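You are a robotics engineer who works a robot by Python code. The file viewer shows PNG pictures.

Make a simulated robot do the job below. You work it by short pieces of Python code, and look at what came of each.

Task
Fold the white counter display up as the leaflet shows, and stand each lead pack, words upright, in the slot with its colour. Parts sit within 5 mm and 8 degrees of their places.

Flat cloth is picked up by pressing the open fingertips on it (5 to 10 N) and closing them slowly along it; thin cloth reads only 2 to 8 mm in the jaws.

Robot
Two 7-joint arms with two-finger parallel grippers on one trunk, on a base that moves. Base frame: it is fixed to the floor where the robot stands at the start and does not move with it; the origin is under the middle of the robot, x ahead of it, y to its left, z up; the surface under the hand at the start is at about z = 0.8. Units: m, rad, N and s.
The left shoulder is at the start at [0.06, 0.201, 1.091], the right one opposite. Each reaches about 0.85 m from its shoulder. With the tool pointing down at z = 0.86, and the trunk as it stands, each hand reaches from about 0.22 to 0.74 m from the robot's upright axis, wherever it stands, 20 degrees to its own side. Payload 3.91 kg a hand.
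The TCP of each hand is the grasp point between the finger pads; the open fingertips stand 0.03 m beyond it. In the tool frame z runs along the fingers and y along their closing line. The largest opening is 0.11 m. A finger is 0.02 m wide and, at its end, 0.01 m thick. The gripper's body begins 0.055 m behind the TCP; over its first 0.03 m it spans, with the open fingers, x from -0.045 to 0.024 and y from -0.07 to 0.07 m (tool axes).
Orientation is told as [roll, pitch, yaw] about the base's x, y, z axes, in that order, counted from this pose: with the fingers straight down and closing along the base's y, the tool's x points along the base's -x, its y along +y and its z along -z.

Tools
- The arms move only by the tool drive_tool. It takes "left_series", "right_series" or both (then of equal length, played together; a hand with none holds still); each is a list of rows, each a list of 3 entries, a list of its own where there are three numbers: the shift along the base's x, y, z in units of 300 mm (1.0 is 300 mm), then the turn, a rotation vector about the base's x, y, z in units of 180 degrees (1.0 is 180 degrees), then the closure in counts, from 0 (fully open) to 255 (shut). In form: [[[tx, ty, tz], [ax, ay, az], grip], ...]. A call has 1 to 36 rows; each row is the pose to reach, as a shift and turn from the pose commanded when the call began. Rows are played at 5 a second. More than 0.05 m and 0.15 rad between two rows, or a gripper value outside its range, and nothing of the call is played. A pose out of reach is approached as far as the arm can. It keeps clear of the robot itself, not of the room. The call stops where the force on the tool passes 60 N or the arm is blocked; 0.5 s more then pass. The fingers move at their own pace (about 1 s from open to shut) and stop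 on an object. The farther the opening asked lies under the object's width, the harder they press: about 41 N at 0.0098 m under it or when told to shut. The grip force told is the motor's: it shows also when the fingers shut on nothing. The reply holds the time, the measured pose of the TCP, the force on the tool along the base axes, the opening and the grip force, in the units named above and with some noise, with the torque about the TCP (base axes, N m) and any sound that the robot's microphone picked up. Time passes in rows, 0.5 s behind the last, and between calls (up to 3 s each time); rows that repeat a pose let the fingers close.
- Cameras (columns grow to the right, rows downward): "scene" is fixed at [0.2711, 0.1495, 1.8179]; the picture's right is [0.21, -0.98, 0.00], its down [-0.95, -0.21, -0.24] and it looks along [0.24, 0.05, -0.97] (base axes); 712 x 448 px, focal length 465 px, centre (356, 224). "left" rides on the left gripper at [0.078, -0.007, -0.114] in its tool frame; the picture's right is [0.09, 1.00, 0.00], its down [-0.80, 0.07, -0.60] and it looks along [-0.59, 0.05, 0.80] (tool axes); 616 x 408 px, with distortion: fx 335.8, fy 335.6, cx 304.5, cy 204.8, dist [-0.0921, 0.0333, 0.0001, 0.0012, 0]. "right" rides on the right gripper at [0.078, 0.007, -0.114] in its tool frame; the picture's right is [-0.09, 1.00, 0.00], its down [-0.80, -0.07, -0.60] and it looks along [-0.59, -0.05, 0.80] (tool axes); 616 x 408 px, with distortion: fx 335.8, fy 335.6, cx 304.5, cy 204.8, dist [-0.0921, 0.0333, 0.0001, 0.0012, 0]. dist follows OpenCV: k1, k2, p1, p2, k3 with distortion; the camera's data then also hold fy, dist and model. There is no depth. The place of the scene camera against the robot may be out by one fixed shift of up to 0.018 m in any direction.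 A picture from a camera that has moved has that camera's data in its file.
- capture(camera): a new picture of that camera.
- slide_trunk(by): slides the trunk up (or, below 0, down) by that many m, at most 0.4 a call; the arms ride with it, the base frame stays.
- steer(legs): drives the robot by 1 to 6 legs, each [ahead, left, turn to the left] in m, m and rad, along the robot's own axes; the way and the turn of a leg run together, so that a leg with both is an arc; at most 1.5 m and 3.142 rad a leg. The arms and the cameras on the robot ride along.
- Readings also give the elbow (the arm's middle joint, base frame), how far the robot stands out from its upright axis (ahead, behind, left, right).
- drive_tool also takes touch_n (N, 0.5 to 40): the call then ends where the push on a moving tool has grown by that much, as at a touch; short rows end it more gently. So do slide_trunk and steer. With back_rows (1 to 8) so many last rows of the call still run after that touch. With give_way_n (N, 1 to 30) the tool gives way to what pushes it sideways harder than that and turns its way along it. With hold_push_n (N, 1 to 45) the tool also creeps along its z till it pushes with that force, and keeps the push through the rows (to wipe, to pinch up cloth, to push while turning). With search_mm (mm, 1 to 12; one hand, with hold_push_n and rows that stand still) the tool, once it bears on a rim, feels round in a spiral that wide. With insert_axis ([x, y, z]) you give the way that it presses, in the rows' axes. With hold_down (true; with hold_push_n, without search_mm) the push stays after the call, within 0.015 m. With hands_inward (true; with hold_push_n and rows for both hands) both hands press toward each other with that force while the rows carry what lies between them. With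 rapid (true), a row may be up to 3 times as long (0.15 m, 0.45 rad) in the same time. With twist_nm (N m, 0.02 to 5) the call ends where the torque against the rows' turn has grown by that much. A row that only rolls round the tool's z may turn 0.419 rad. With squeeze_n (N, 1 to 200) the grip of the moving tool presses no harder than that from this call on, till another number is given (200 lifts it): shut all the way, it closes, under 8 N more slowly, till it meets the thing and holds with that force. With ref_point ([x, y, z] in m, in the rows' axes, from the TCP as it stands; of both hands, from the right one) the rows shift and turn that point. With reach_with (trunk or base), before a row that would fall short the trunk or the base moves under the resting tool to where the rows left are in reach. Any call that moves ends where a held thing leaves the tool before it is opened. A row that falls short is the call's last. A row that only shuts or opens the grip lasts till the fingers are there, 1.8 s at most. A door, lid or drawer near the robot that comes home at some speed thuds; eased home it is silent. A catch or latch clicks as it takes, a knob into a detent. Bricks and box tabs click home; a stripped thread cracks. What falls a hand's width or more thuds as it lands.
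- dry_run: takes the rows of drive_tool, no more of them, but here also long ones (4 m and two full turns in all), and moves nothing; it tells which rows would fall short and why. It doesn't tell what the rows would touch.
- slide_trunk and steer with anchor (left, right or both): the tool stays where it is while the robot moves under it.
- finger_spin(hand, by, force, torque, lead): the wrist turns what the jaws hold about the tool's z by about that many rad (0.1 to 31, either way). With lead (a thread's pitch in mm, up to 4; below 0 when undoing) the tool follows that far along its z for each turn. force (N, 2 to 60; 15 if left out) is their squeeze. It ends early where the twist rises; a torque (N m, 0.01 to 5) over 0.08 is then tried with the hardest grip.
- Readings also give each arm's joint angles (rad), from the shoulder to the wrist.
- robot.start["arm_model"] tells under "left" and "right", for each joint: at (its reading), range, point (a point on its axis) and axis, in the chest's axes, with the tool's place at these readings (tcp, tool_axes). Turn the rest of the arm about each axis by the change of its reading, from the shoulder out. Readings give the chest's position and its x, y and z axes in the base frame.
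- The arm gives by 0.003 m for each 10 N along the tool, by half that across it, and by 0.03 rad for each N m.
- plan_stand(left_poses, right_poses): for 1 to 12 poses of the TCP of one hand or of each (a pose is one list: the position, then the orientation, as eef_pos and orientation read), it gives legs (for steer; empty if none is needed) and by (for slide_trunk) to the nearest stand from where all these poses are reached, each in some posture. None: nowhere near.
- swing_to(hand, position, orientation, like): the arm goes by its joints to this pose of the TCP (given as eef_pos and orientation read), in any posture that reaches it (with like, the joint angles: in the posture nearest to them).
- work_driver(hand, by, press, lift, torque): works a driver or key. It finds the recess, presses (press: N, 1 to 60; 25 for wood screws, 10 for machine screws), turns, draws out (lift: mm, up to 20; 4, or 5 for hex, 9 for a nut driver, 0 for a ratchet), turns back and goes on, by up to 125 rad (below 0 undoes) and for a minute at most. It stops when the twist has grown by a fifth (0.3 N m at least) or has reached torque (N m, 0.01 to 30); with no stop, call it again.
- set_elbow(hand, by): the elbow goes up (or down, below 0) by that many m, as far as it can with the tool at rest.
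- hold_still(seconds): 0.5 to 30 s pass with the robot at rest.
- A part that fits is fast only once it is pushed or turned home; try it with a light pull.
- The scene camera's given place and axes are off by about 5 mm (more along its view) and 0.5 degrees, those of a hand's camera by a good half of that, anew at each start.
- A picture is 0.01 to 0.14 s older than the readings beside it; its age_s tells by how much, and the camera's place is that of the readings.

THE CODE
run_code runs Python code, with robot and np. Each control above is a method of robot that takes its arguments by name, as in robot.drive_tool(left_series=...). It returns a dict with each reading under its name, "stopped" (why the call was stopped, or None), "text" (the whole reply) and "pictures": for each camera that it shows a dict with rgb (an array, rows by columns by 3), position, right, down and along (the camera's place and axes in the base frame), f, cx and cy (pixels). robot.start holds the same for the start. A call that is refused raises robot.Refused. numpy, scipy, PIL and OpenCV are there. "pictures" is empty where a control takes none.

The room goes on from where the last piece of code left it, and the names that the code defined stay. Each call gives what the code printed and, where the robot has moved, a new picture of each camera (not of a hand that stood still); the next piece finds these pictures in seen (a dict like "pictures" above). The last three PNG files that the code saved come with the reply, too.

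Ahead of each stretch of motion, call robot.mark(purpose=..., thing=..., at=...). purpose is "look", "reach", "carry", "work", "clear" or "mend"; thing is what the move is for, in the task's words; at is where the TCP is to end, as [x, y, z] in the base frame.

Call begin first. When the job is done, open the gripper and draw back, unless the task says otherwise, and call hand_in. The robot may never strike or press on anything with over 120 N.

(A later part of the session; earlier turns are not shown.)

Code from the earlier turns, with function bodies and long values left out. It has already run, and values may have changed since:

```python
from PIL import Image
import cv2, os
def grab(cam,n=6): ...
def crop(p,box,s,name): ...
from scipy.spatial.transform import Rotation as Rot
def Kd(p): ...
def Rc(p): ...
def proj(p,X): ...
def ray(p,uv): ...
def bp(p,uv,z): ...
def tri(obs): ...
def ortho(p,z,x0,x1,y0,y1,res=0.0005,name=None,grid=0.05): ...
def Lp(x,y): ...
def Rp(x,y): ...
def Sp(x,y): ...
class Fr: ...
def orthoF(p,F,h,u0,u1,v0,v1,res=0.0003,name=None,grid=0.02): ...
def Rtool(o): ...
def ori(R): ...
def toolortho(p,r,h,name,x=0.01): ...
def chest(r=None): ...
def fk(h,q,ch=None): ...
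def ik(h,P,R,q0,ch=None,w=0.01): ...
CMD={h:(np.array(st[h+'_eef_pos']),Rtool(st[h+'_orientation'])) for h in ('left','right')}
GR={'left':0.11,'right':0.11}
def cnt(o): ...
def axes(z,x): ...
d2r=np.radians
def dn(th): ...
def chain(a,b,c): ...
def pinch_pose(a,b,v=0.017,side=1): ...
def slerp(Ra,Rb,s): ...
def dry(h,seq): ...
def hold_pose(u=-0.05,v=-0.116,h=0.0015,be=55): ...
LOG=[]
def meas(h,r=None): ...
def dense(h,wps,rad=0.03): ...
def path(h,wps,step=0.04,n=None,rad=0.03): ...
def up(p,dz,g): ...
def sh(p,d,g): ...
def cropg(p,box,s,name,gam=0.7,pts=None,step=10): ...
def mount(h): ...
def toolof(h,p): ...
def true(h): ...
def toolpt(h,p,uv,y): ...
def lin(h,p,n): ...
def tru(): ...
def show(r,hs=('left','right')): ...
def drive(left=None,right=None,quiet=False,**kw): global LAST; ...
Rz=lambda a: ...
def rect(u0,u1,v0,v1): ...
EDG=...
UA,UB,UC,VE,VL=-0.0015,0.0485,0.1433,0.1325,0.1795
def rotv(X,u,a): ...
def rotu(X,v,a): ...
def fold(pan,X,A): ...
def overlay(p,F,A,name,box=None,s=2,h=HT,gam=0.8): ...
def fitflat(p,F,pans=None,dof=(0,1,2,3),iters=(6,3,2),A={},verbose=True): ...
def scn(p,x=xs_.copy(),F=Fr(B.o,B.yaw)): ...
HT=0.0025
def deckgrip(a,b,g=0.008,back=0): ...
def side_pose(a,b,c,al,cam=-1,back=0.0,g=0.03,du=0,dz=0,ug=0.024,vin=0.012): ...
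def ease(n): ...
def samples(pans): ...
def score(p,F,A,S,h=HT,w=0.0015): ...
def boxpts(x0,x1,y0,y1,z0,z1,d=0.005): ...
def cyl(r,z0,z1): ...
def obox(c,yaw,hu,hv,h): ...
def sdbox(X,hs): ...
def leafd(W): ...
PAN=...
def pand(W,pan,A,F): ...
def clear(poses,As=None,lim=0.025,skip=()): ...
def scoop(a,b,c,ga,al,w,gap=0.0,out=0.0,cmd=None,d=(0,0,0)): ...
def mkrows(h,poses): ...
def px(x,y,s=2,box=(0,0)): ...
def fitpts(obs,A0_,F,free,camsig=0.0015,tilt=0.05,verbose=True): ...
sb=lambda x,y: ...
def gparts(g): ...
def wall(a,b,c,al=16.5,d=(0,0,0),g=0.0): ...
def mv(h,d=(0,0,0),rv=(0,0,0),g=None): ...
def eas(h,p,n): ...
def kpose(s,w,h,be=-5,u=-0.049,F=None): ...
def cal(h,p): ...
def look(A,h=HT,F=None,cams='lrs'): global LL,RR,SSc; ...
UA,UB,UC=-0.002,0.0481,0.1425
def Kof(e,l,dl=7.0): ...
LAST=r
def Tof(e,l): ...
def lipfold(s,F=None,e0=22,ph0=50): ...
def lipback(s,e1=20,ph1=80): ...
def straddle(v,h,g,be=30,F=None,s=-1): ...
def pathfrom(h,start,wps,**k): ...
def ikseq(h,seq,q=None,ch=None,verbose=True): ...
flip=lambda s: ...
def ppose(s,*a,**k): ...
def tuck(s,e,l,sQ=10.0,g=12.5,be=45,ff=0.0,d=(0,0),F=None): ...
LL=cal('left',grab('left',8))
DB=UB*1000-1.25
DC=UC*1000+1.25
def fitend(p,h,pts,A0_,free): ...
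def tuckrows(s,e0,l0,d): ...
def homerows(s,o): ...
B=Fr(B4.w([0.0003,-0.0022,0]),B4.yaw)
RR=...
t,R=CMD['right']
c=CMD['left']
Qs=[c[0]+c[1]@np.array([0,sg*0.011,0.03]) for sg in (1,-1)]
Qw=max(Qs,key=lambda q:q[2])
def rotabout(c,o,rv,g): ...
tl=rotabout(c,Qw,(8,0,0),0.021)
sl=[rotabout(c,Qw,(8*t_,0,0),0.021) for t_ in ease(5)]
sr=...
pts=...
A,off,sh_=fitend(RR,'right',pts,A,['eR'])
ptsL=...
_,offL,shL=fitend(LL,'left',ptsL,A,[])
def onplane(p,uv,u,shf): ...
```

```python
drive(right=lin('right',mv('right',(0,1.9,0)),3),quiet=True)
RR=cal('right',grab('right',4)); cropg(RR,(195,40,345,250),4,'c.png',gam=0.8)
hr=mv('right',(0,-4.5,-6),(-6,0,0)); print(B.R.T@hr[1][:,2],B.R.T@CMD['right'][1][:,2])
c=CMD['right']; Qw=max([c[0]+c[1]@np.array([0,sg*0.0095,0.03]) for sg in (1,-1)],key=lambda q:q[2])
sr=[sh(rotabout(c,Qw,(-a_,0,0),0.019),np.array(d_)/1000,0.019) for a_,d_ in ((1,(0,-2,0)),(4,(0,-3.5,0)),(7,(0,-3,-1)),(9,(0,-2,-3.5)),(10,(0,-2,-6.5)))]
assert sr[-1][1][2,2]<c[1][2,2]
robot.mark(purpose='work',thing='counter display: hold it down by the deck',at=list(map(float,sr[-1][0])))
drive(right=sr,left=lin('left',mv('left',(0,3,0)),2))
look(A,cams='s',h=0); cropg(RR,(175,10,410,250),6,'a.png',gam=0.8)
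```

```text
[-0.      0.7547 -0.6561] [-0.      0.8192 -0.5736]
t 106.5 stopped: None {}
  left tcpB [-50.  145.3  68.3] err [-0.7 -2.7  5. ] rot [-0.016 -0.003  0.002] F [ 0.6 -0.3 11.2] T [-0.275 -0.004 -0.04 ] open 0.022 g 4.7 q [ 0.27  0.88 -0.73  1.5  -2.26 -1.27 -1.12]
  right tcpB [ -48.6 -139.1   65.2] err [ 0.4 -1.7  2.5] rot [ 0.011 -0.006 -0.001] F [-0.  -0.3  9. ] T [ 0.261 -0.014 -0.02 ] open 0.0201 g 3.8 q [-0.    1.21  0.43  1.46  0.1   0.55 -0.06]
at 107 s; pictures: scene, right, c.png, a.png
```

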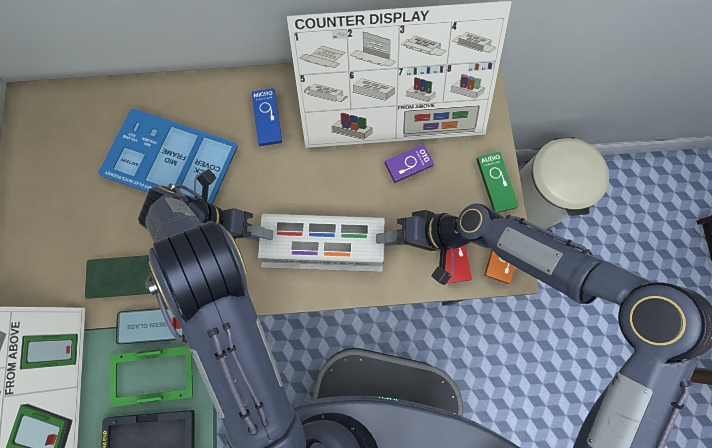

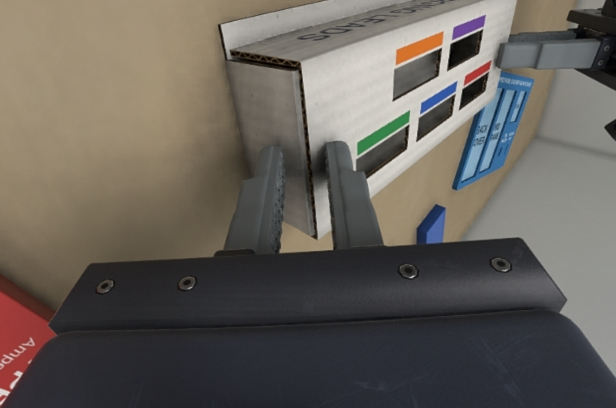

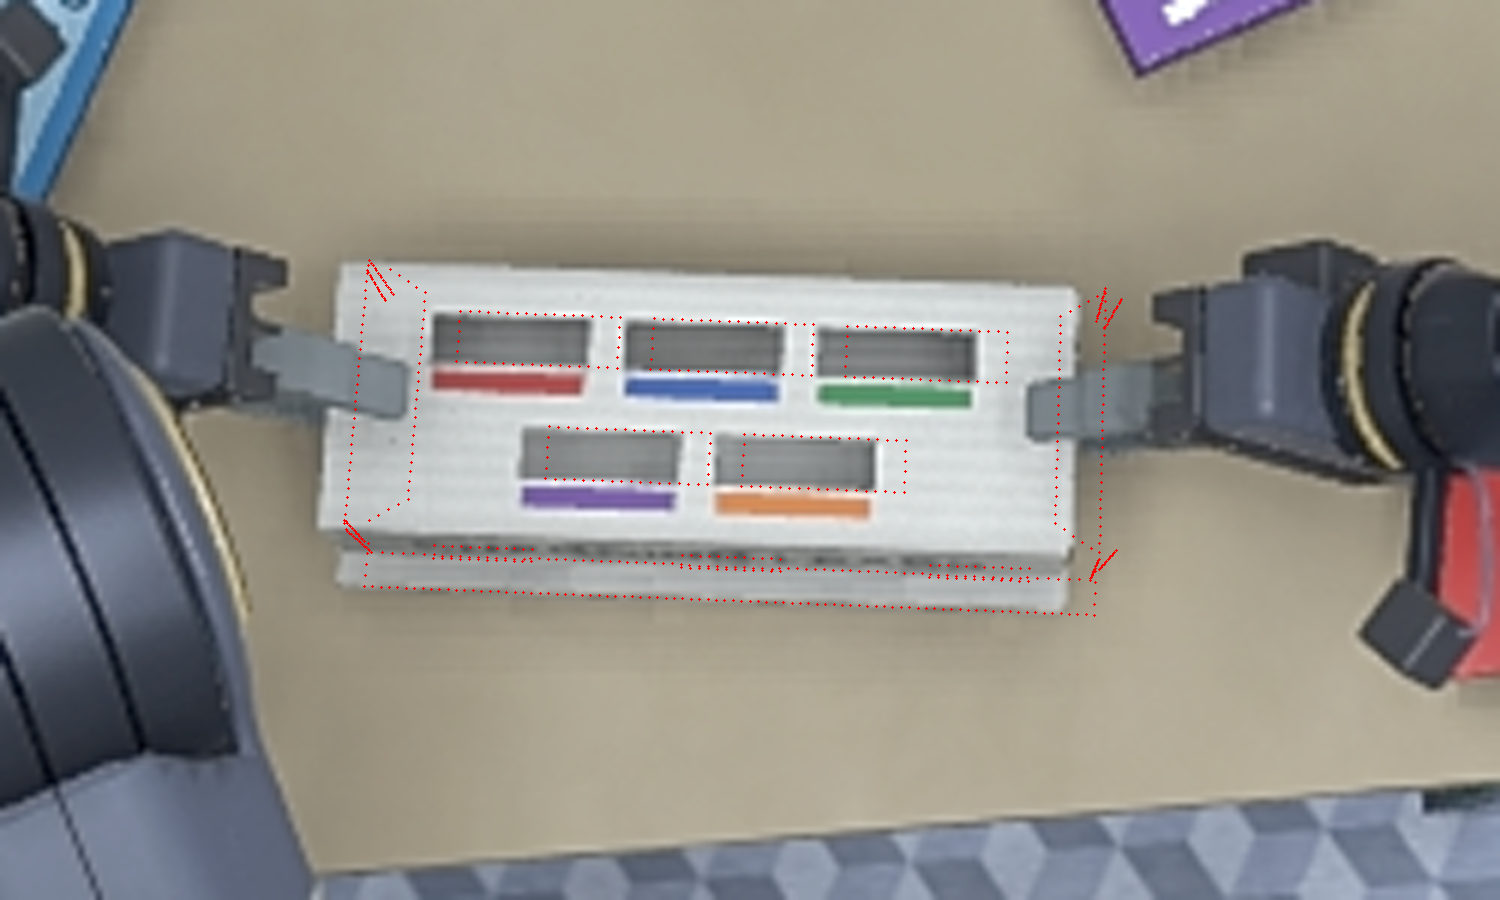

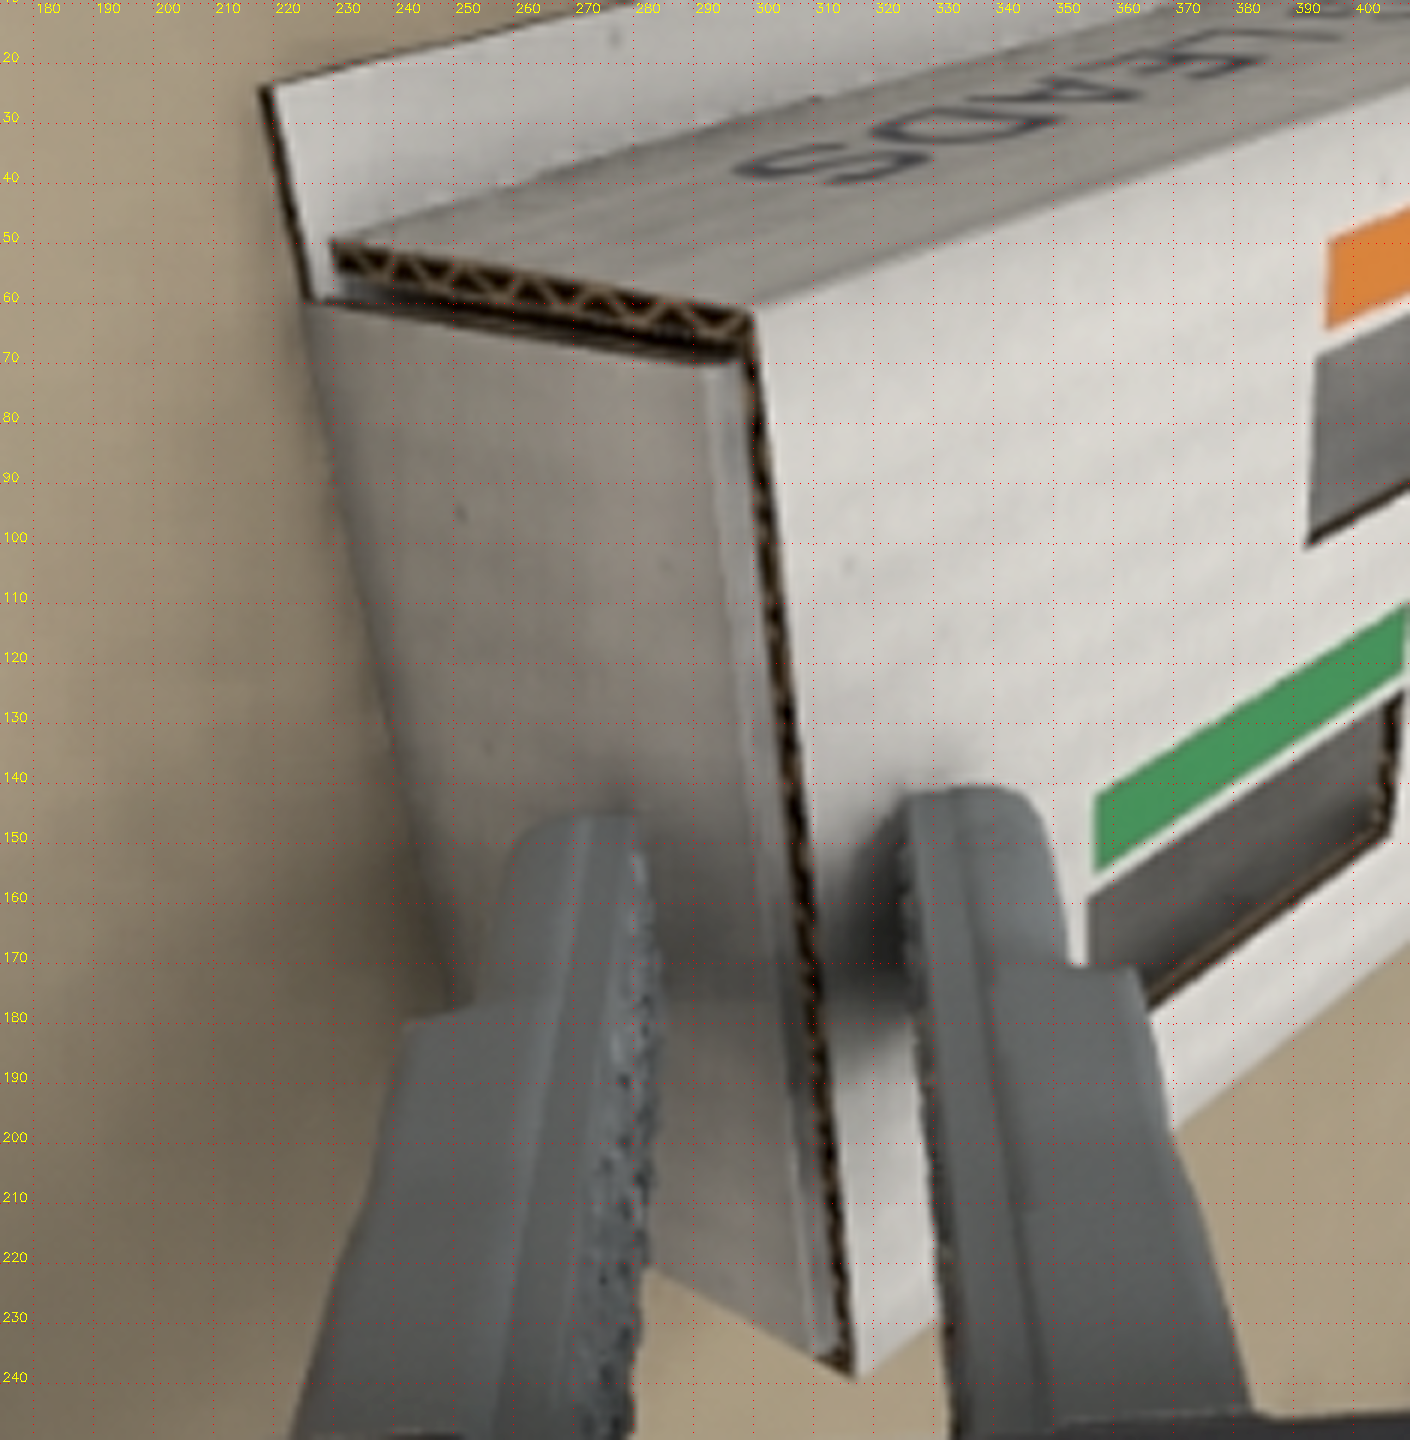

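```python
import inspect
print(A, B.yaw, B.w([0,0,0]))
print(CMD, GR)
```

```text
{'a': 90, 'b': 90, 'c': 90, 'eR': 85.93185216929575, 'lR': 90, 'eL': 92, 'lL': 88} 0.1672989391719254 [0.5107 0.2559 0.8   ]
{'left': (array([0.4374, 0.3937, 0.8632]), array([[ 0.986 ,  0.133 ,  0.1002],
       [ 0.1665, -0.7875, -0.5934],
       [-0.    ,  0.6018, -0.7986]])), 'right': (array([0.4852, 0.1122, 0.8628]), array([[-0.986 , -0.1177, -0.1177],
       [-0.1665,  0.6972,  0.6972],
       [-0.    ,  0.7071, -0.7071]]))} {'left': np.float64(0.021), 'right': 0.019}
at 107 s; pictures: none, as the robot has not moved
```

```python
print(EDG, UA,UB,UC,VE,VL,HT,PAN)
SS=scn(grab('scene',6)); LL=cal('left',grab('left',4)); RR=cal('right',grab('right',4))
Image.fromarray(cv2.resize(SS['rgb'],None,fx=2,fy=2,interpolation=cv2.INTER_CUBIC)).save('a.png')
Image.fromarray(cv2.resize(LL['rgb'],None,fx=2,fy=2,interpolation=cv2.INTER_CUBIC)).save('b.png')
Image.fromarray(cv2.resize(RR['rgb'],None,fx=2,fy=2,interpolation=cv2.INTER_CUBIC)).save('c.png')
```

```text
{'floor': [((-110, 133), (-110, -133)), ((-94, 133), (-110, 133)), ((-110, -133), (-94, -133)), ((-98.6, -108.7), (-98.6, -72.7)), ((-98.6, -72.7), (-94, -72.7)), ((-94, -72.7), (-94, -108.7)), ((-94, -108.7), (-98.6, -108.7)), ((-98.6, -18), (-98.6, 18)), ((-98.6, 18), (-94, 18)), ((-94, 18), (-94, -18)), ((-94, -18), (-98.6, -18)), ((-98.6, 72.7), (-98.6, 108.7)), ((-98.6, 108.7), (-94, 108.7)), ((-94, 108.7), (-94, 72.7)), ((-94, 72.7), (-98.6, 72.7))], 'back': [((0, -131), (47, -131)), ((47, 131), (0, 131))], 'deck': [((49, -131), (142, -131)), ((142, 131), (49, 131)), ((64.6, -96.8), (64.6, -40.2)), ((64.6, -40.2), (83, -40.2)), ((83, -40.2), (83, -96.8)), ((83, -96.8), (64.6, -96.8)), ((64.6, -28.3), (64.6, 28.3)), ((64.6, 28.3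), (83, 28.3)), ((83, 28.3), (83, -28.3)), ((83, -28.3), (64.6, -28.3)), ((64.6, 40.2), (64.6, 96.8)), ((64.6, 96.8), (83, 96.8)), ((83, 96.8), (83, 40.2)), ((83, 40.2), (64.6, 40.2)), ((105.1, -62.55), (105.1, -5.949999999999999)), ((105.1, -5.949999999999999), (123.5, -5.949999999999999)), ((123.5, -5.949999999999999), (123.5, -62.55)), ((123.5, -62.55), (105.1, -62.55)), ((105.1, 5.949999999999999), (105.1, 62.55)), ((105.1, 62.55), (123.5, 62.55)), ((123.5, 62.55), (123.5, 5.949999999999999)), ((123.5, 5.949999999999999), (105.1, 5.949999999999999))], 'front': [((144, -131), (191.5, -131)), ((191.5, 131), (144, 131)), ((191.5, -131), (191.5, -108)), ((191.5, -73), (191.5, -18)), ((191.5, 18), (191.5, 73)), ((191.5, 108), (191.5, 131)), ((194.3, -105.7), (194.3, -75.7)), ((194.3, -15), (194.3, 15)), ((194.3, 75.7), (194.3, 105.7))], 'endL': [((-94, 179), (-94, 135)), ((-3.5, 135), (-3.5, 179))], 'endR': [((-94, -135), (-94, -179)), ((-3.5, -179), (-3.5, -135))], 'lipL': [((-11.5, 200), (-86, 200)), ((-86, 200), (-94, 187)), ((-3.5, 187), (-11.5, 200))], 'lipR': [((-86, -200), (-11.5, -200)), ((-94, -187), (-86, -200)), ((-11.5, -200), (-3.5, -187))]} -0.002 0.0481 0.1425 0.1325 0.1795 0.0025 {'floor': (-0.11, -0.0015, -0.133, 0.133), 'back': (-0.0015, 0.0485, -0.131, 0.131), 'deck': (0.0485, 0.1433, -0.131, 0.131), 'front': (0.1433, 0.1945, -0.131, 0.131), 'endL': (-0.094, -0.0035, 0.1325, 0.1795), 'lipL': (-0.094, -0.0035, 0.1795, 0.2), 'endR': (-0.094, -0.0035, -0.1795, -0.1325), 'lipR': (-0.094, -0.0035, -0.2, -0.1795)}
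at 107 s; pictures: a.png, b.png, c.png
```

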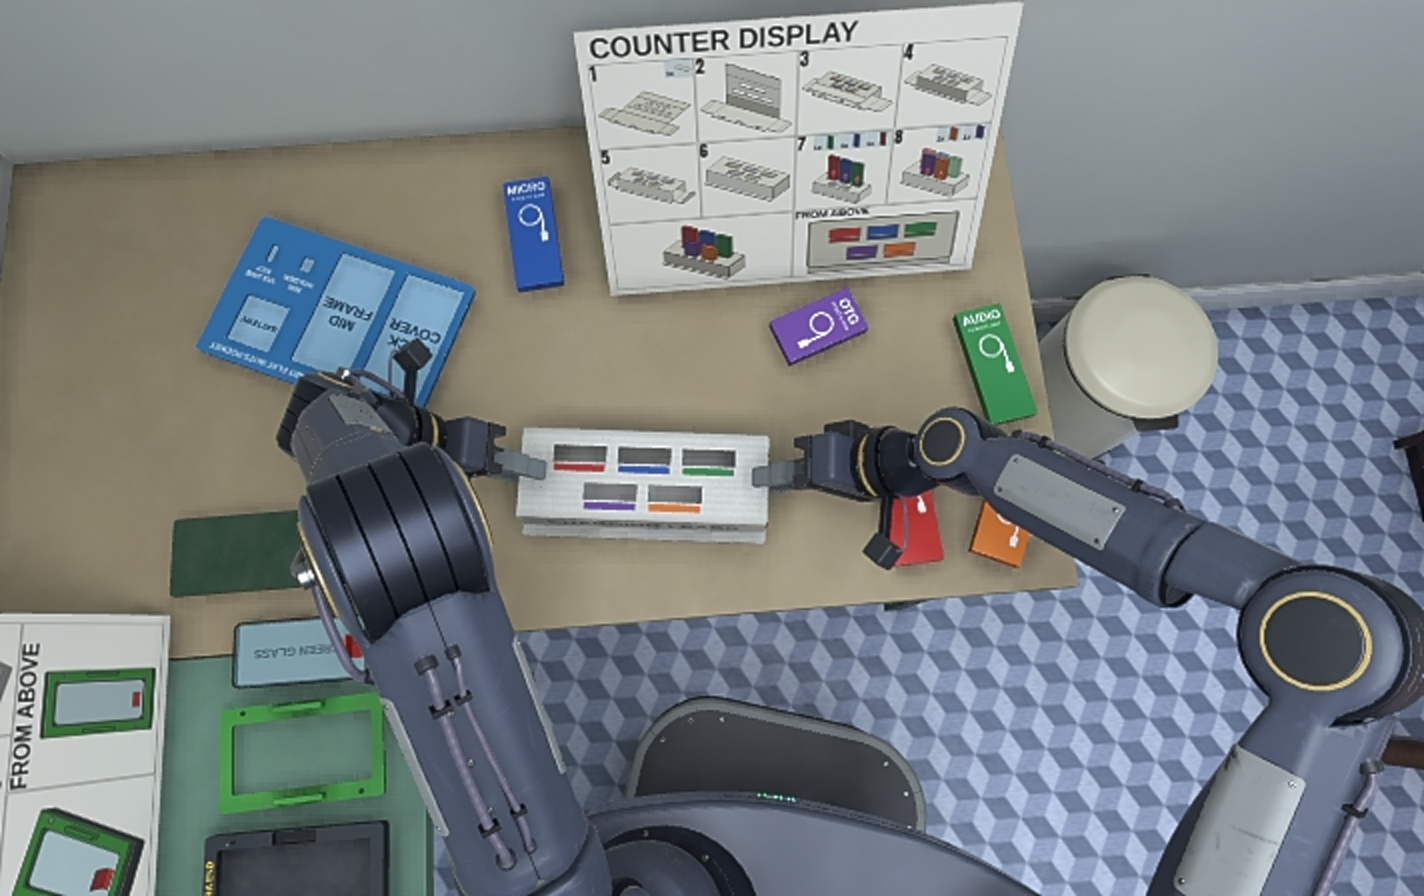

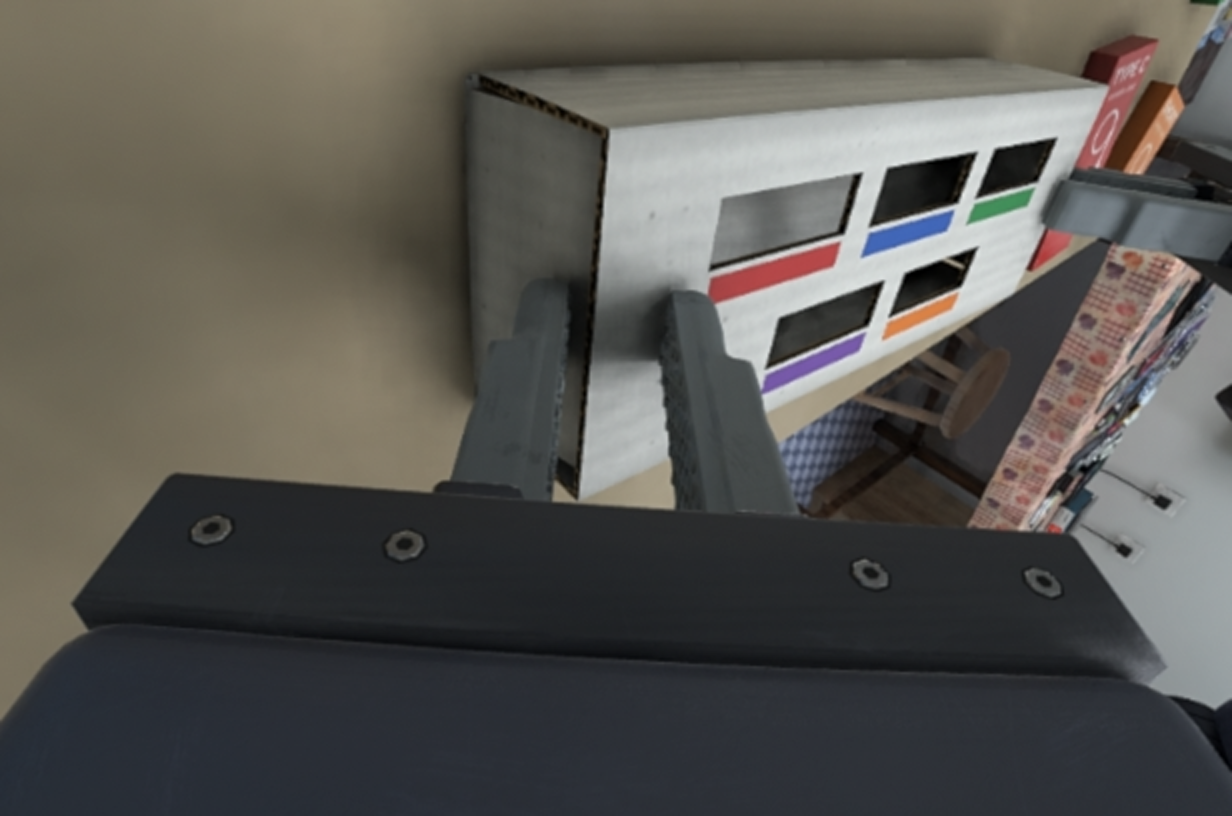

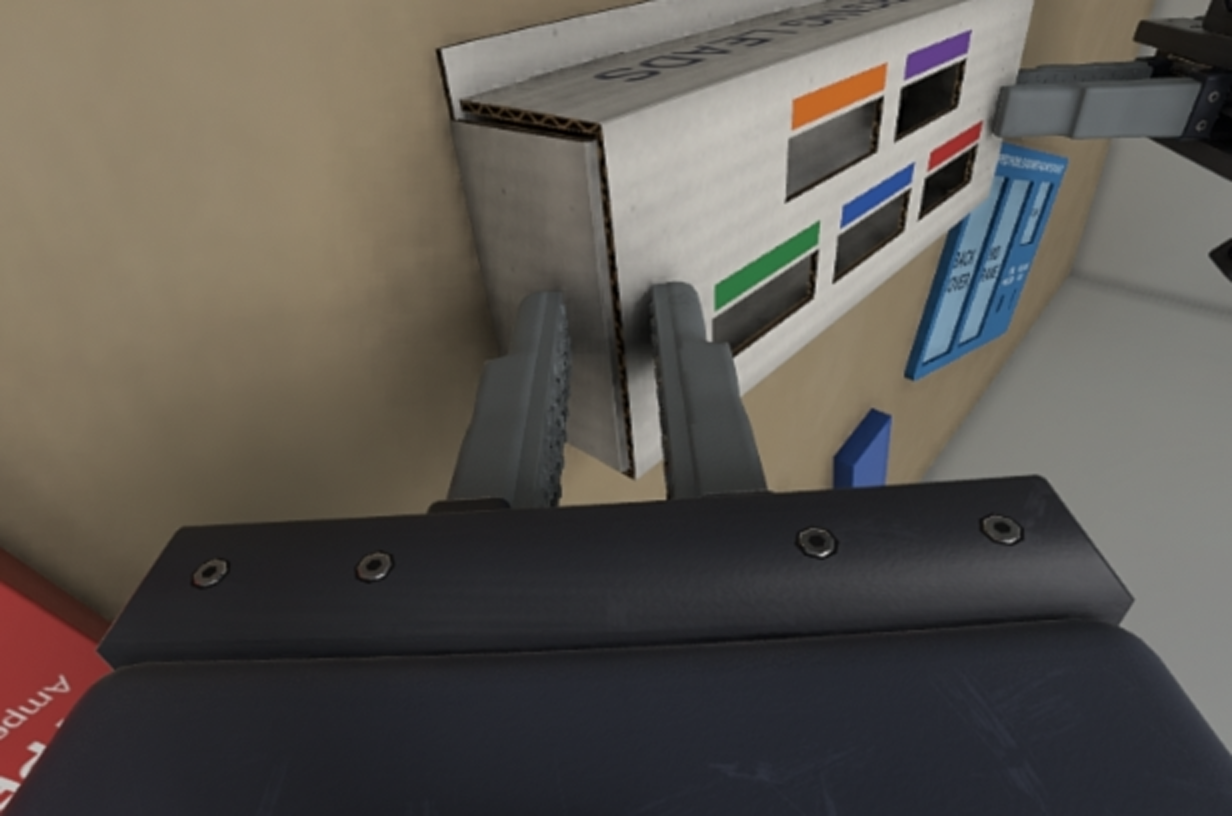

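```python
Bold=B
B=Fr(B.w([-0.0005,0.0098,0]),B.yaw+d2r(0.2))
A.update(eL=100,lL=80,eR=90,lR=90)
look(A)
```

```text
at 107 s; pictures: a.png, b.png, c.png
```

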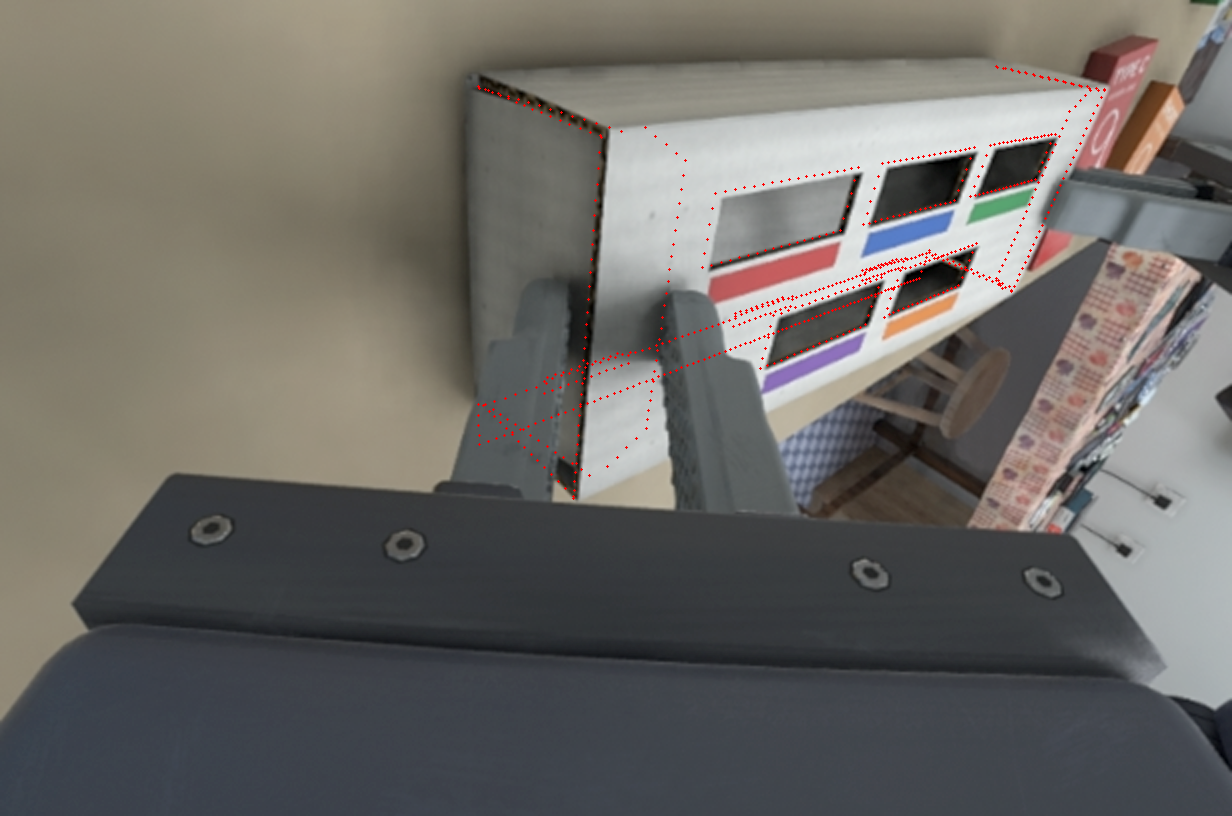

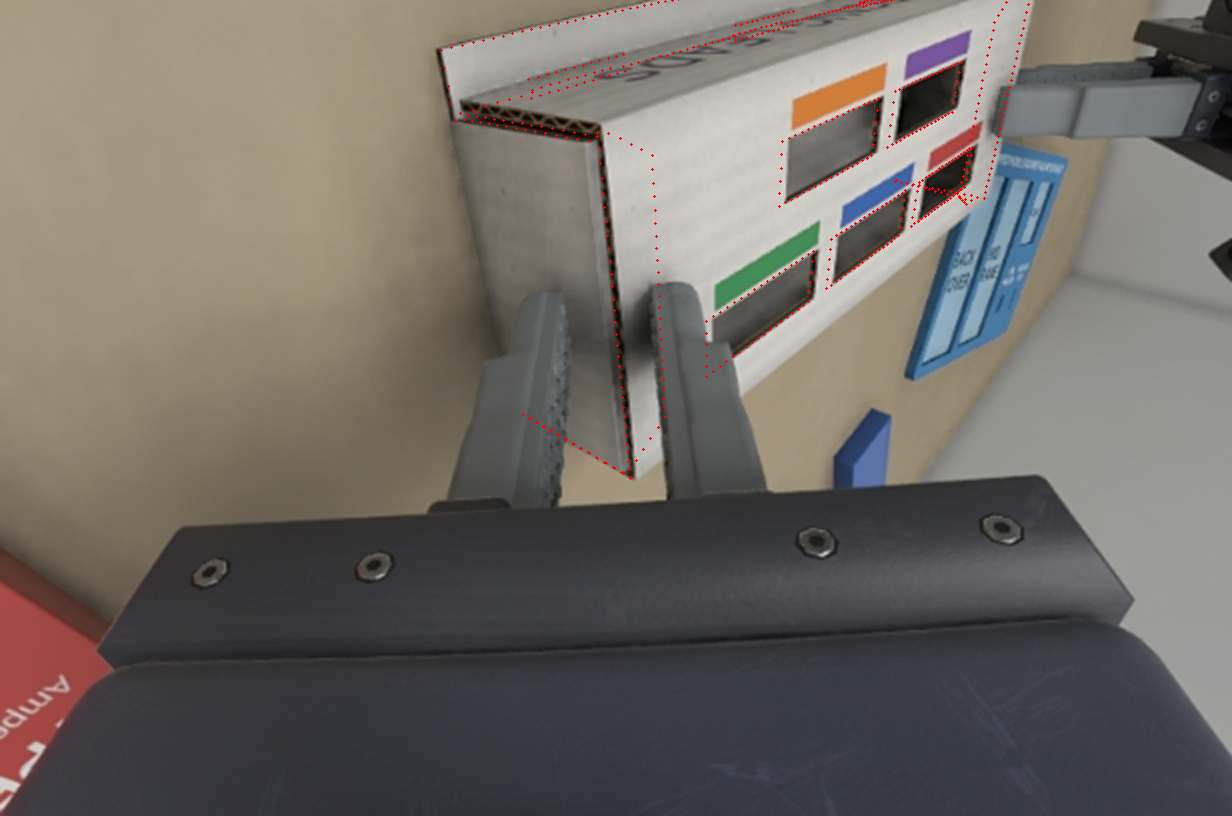

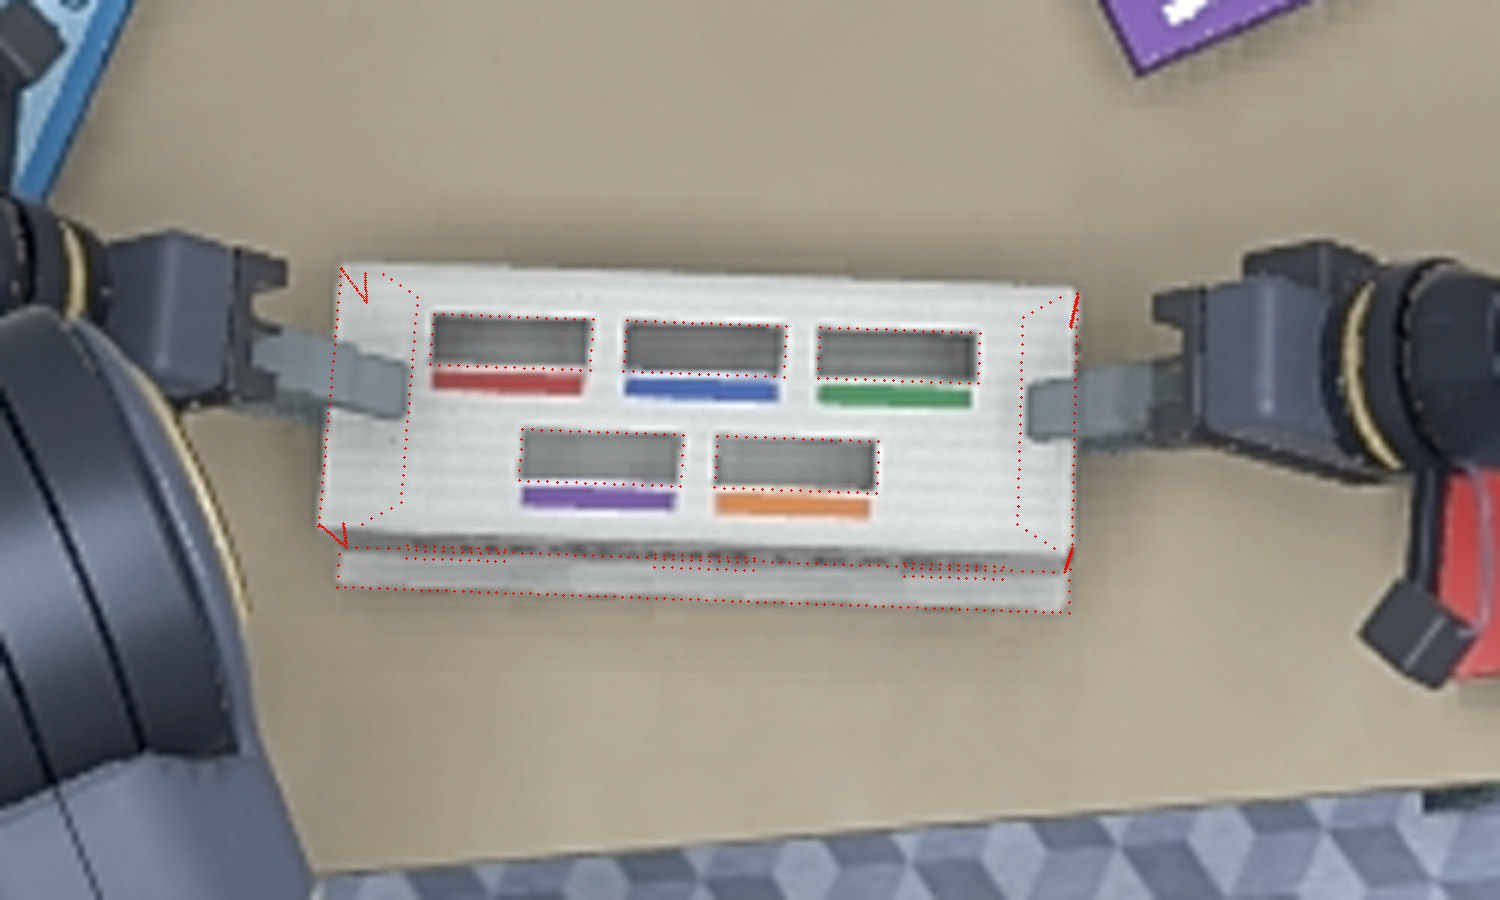

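```python
cropg(LL,(220,20,330,100),12,'a.png',gam=0.6)
cropg(LL,(240,190,330,260),12,'b.png',gam=0.6)
cropg(RR,(210,15,330,95),12,'c.png',gam=0.6)
```

```text
at 107 s; pictures: a.png, b.png, c.png
```

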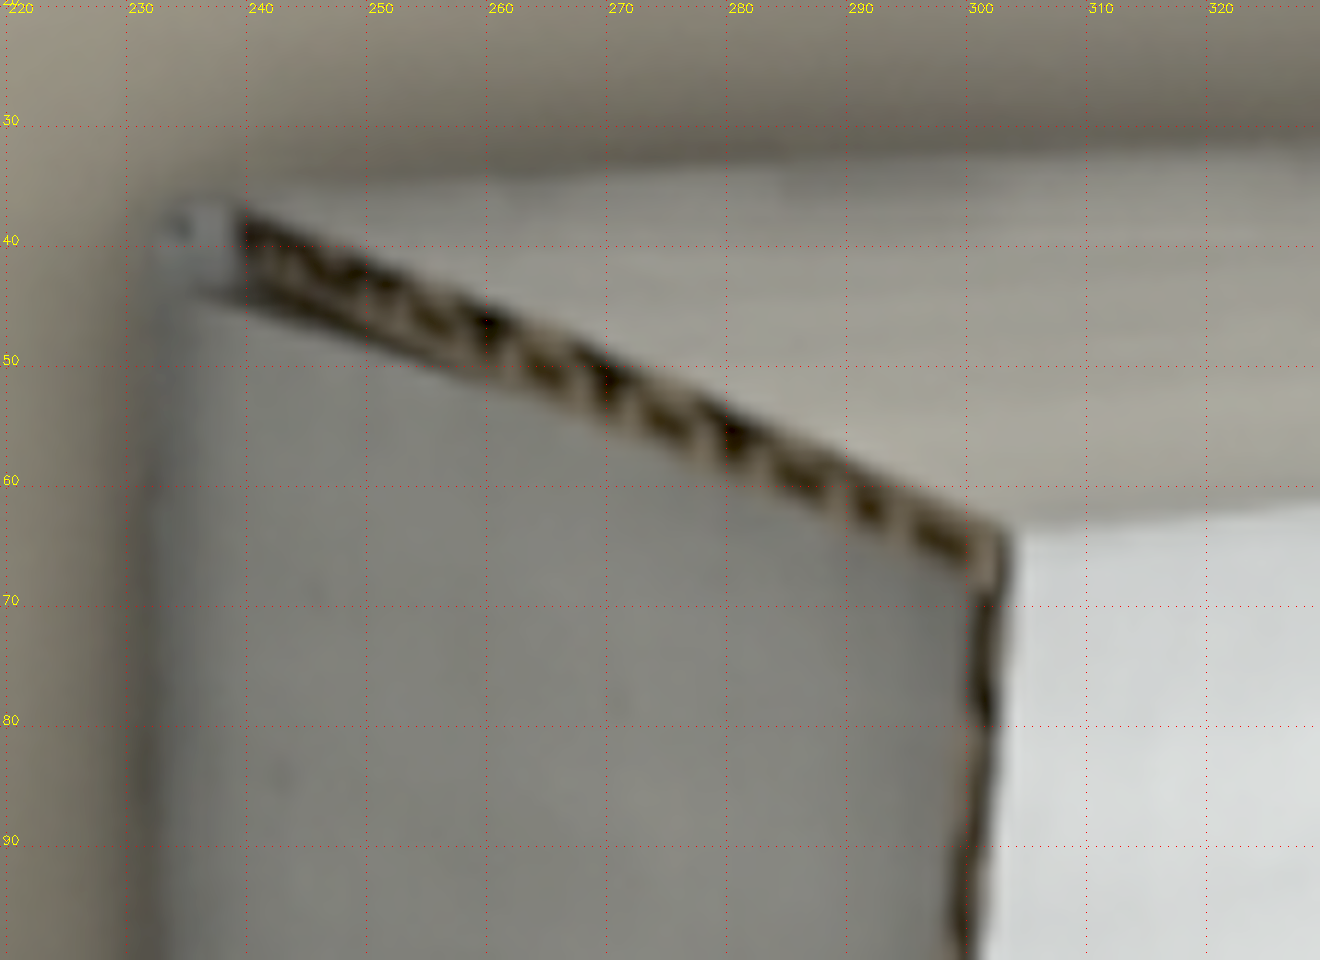

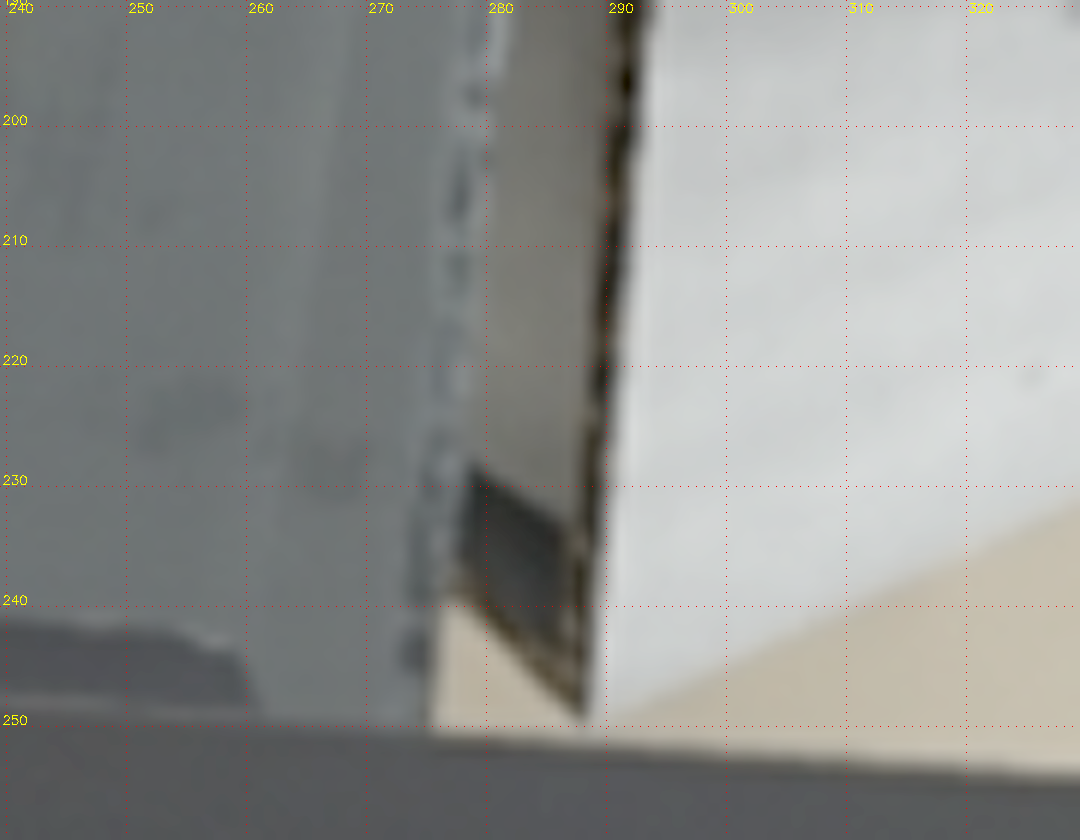

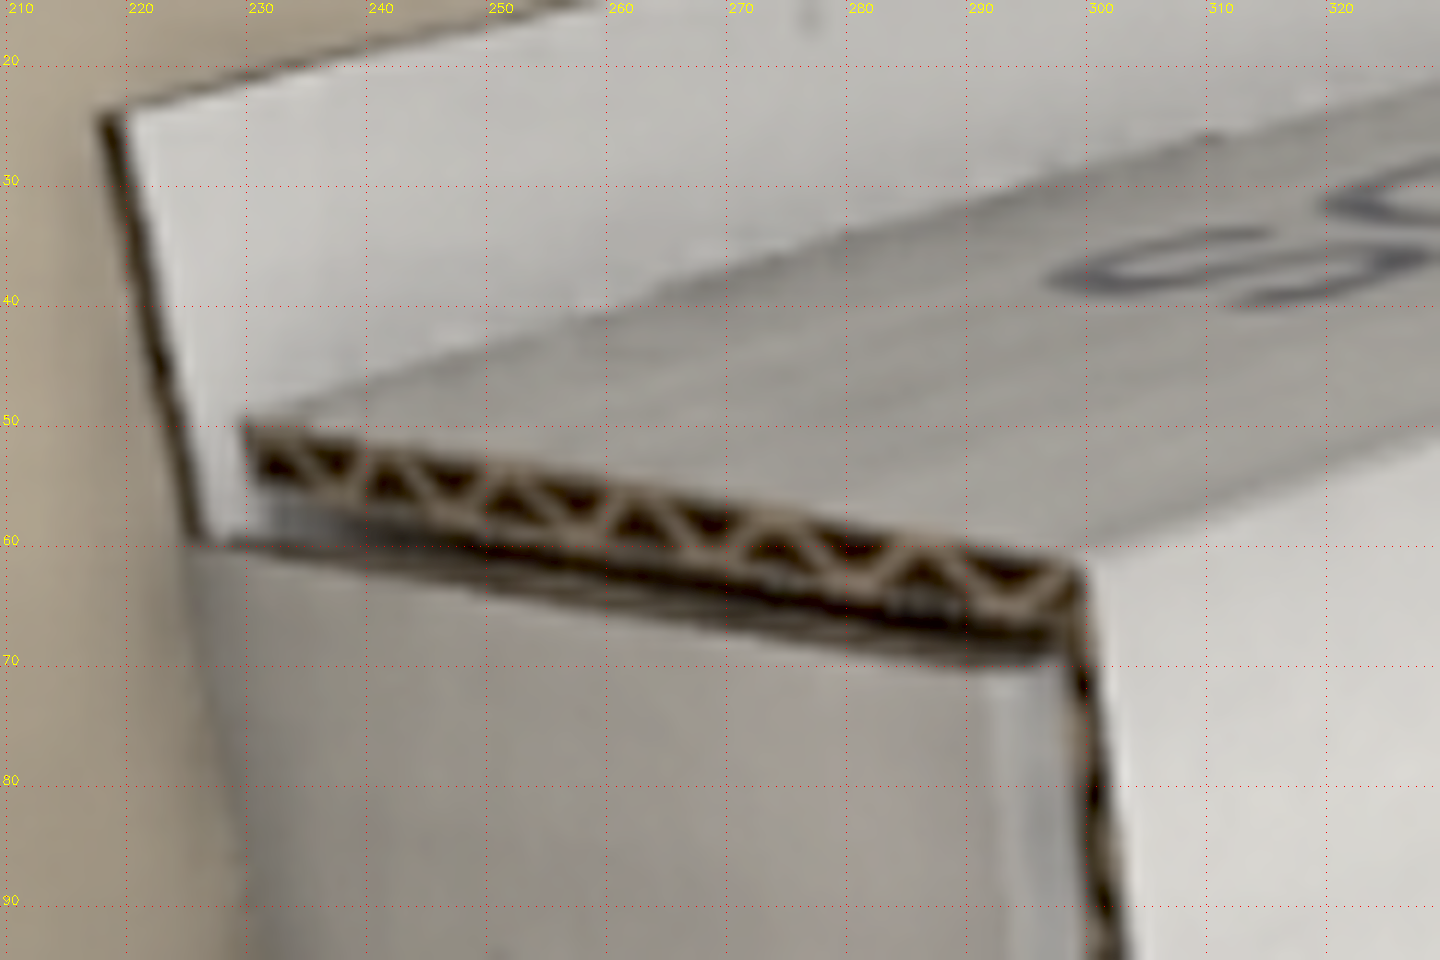

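```python
for i,r in enumerate(LOG):
    print(i,r.get('time_s'),'L',r['left_opening'],r['left_grasp_force'],(np.array(r['left_contact_force'])@B.R).round(1),'R',r['right_opening'],r['right_grasp_force'],(np.array(r['right_contact_force'])@B.R).round(1),r['stopped'])
show(LAST)
```

```text
0 4.0 L 0.03 0.2 [ 1.3 -0.1 -0.3] R 0.0 31.9 [0.1 0.4 0.4] None
1 6.9 L 0.03 0.1 [ 0.9 -0.4 -0.1] R 0.0 31.5 [-0.2 -0.5  0.6] stopped in row 12 (right hand): the force on the tool changed by as much as was asked; the commanded pose now lies on the row's line, as far along as the tool got
2 7.4 L 0.03 0.1 [0.2 0.1 0.2] R 0.0 32.3 [ 0.5  0.7 10.1] None
3 8.9 L 0.03 0.0 [0.5 0.3 0.2] R 0.0 31.4 [-0.3 -0.6  0.7] stopped in row 5 (left hand): the force on the tool changed by as much as was asked; the commanded pose now lies on the row's line, as far along as the tool got
4 10.6 L 0.03 0.4 [-0.1  0.8  0. ] R 0.0 31.6 [-0.1 -0.3  1.4] stopped in row 6 (left hand): the force on the tool changed by as much as was asked; the commanded pose now lies on the row's line, as far along as the tool got
5 12.2 L 0.0207 12.4 [-1.4  0.   4.5] R 0.0 32.3 [ 0.  -0.5 -0.2] None
6 13.1 L 0.0206 12.4 [0.2 0.5 5.2] R 0.0 32.1 [-0.7  0.5 10.7] None
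7 15.0 L 0.0207 12.2 [ 1.  -1.9  0.1] R 0.0 31.4 [-0.2 -1.2 11. ] None
8 19.4 L 0.0206 11.7 [ 1.2 -0.7 -2.5] R 0.0 31.5 [-0.3 -0.8  8.4] None
9 21.4 L 0.0295 0.0 [-0.  -0.6  0.1] R 0.0 32.2 [-0.8 -0.4 10.1] None
10 26.8 L 0.0396 0.1 [-0.4  0.2 -0.6] R 0.0 31.4 [ 0.5  0.2 10.4] None
11 30.5 L 0.002 18.4 [-0.6 -2.7  3.1] R 0.0 31.5 [-0.  -0.1 20.4] None
12 35.8 L 0.0026 19.0 [-2.7  6.2  0.7] R 0.0 31.8 [ 0.1 -1.4 21.8] None
13 38.9 L 0.0018 40.5 [-4.4  3.3  1.8] R 0.0 31.3 [ 0.1 -0.1 20.1] None
14 40.6 L 0.0019 40.7 [-3.1  1.3  0.9] R 0.0 31.6 [ 1.4  0.1 20.1] None
15 42.0 L 0.0019 41.3 [-2.3  2.3  2. ] R 0.0 32.2 [ 0.1 -0.8 19.8] None
16 45.3 L 0.002 41.1 [-0.3 -0.4 -0.3] R 0.0 31.9 [ 0.6 -1.1 -0.2] None
17 48.9 L 0.0018 41.4 [-0.2  6.5  1.9] R 0.0 31.8 [-0.4 -5.   2.6] None
18 54.5 L 0.0018 40.3 [-0.3 -0.1  2.4] R 0.0309 0.2 [ 0.7  0.8 -1. ] None
19 56.2 L 0.0018 41.1 [ 0.5 -0.6  3.2] R 0.0021 24.6 [-0.7  1.7  1.5] None
20 59.2 L 0.0018 41.1 [-0.1 -1.6  2.2] R 0.0022 24.9 [0.5 1.2 2.2] None
21 64.1 L 0.0018 41.2 [ 0.4 -1.1  1. ] R 0.1091 0.0 [-0.7  0.4 -0.7] None
22 65.2 L 0.0018 40.6 [-0.1  0.3  1.2] R 0.0962 23.4 [ 0.2  1.  -0.3] None
23 69.7 L 0.0337 0.0 [ 0.5  0.  -0.2] R 0.0962 23.1 [ 0.3  0.2 -0.8] None
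24 72.1 L 0.0019 33.2 [-0.2 -0.9  0.5] R 0.096 32.3 [1.3 0.7 4. ] None
25 77.7 L 0.0129 0.6 [-0.1  1.  -0.5] R 0.096 31.9 [-1.4 -0.3  4. ] None
26 79.8 L 0.0128 0.0 [0.  0.  0.3] R 0.0959 32.0 [0.  0.  3.4] None
27 83.3 L 0.0132 1.2 [-1.1  6.9  8.9] R 0.0959 32.4 [-0.2 -4.   4. ] None
28 85.1 L 0.0133 4.6 [2.  3.6 6. ] R 0.0959 32.2 [-0.4 -4.1  3.8] None
29 86.8 L 0.0225 3.2 [-0.5  7.8 -1.9] R 0.0959 32.0 [-0.  -6.7  5. ] None
30 87.7 L 0.0225 3.0 [ 0.3  7.1 -1.1] R 0.0959 31.9 [ 0.5 -7.   5.6] None
31 88.8 L 0.0227 4.5 [-0.3  0.5 13.7] R 0.0959 31.8 [ 2.1 -1.8  3.9] None
32 92.5 L 0.0225 4.3 [-1.8  0.1 12.7] R 0.0124 0.1 [ 0.2 -0.5  0. ] None
33 95.9 L 0.0224 4.1 [-0.3  1.9 12.1] R 0.0126 1.2 [ 0.9 -4.1  8.8] None
34 97.5 L 0.0223 2.7 [-0.8  3.3 10.3] R 0.0128 3.1 [-0.1 -9.5  4.7] None
35 100.0 L 0.022 2.8 [ 0.2 12.8 13.4] R 0.0228 6.6 [  0.1 -18.6  -1.3] None
36 101.9 L 0.0216 2.1 [ 0.6  9.1 12.7] R 0.0114 6.5 [ 1.7 -5.5  9.1] None
37 104.1 L 0.0219 4.2 [ 0.8  6.3 10.9] R 0.0201 3.4 [  0.8 -10.8   0.4] None
38 105.1 L 0.0222 3.7 [-0.2  6.1 11.3] R 0.0198 2.4 [ 0.9 -8.7 -0.2] None
39 106.5 L 0.022 4.7 [ 0.6 -0.3 11.2] R 0.0201 3.8 [-0.1 -0.3  9. ] None
t 106.5 stopped: None {}
  left tcpB [-49.  135.7  68.3] err [-0.7 -2.7  5. ] rot [-0.017 -0.002  0.002] F [ 0.6 -0.3 11.2] T [-0.275 -0.003 -0.04 ] open 0.022 g 4.7 q [ 0.27  0.88 -0.73  1.5  -2.26 -1.27 -1.12]
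  right tcpB [ -48.6 -148.7   65.2] err [ 0.4 -1.7  2.5] rot [ 0.011 -0.006 -0.001] F [-0.1 -0.3  9. ] T [ 0.261 -0.015 -0.02 ] open 0.0201 g 3.8 q [-0.    1.21  0.43  1.46  0.1   0.55 -0.06]
at 107 s; pictures: none, as the robot has not moved
```

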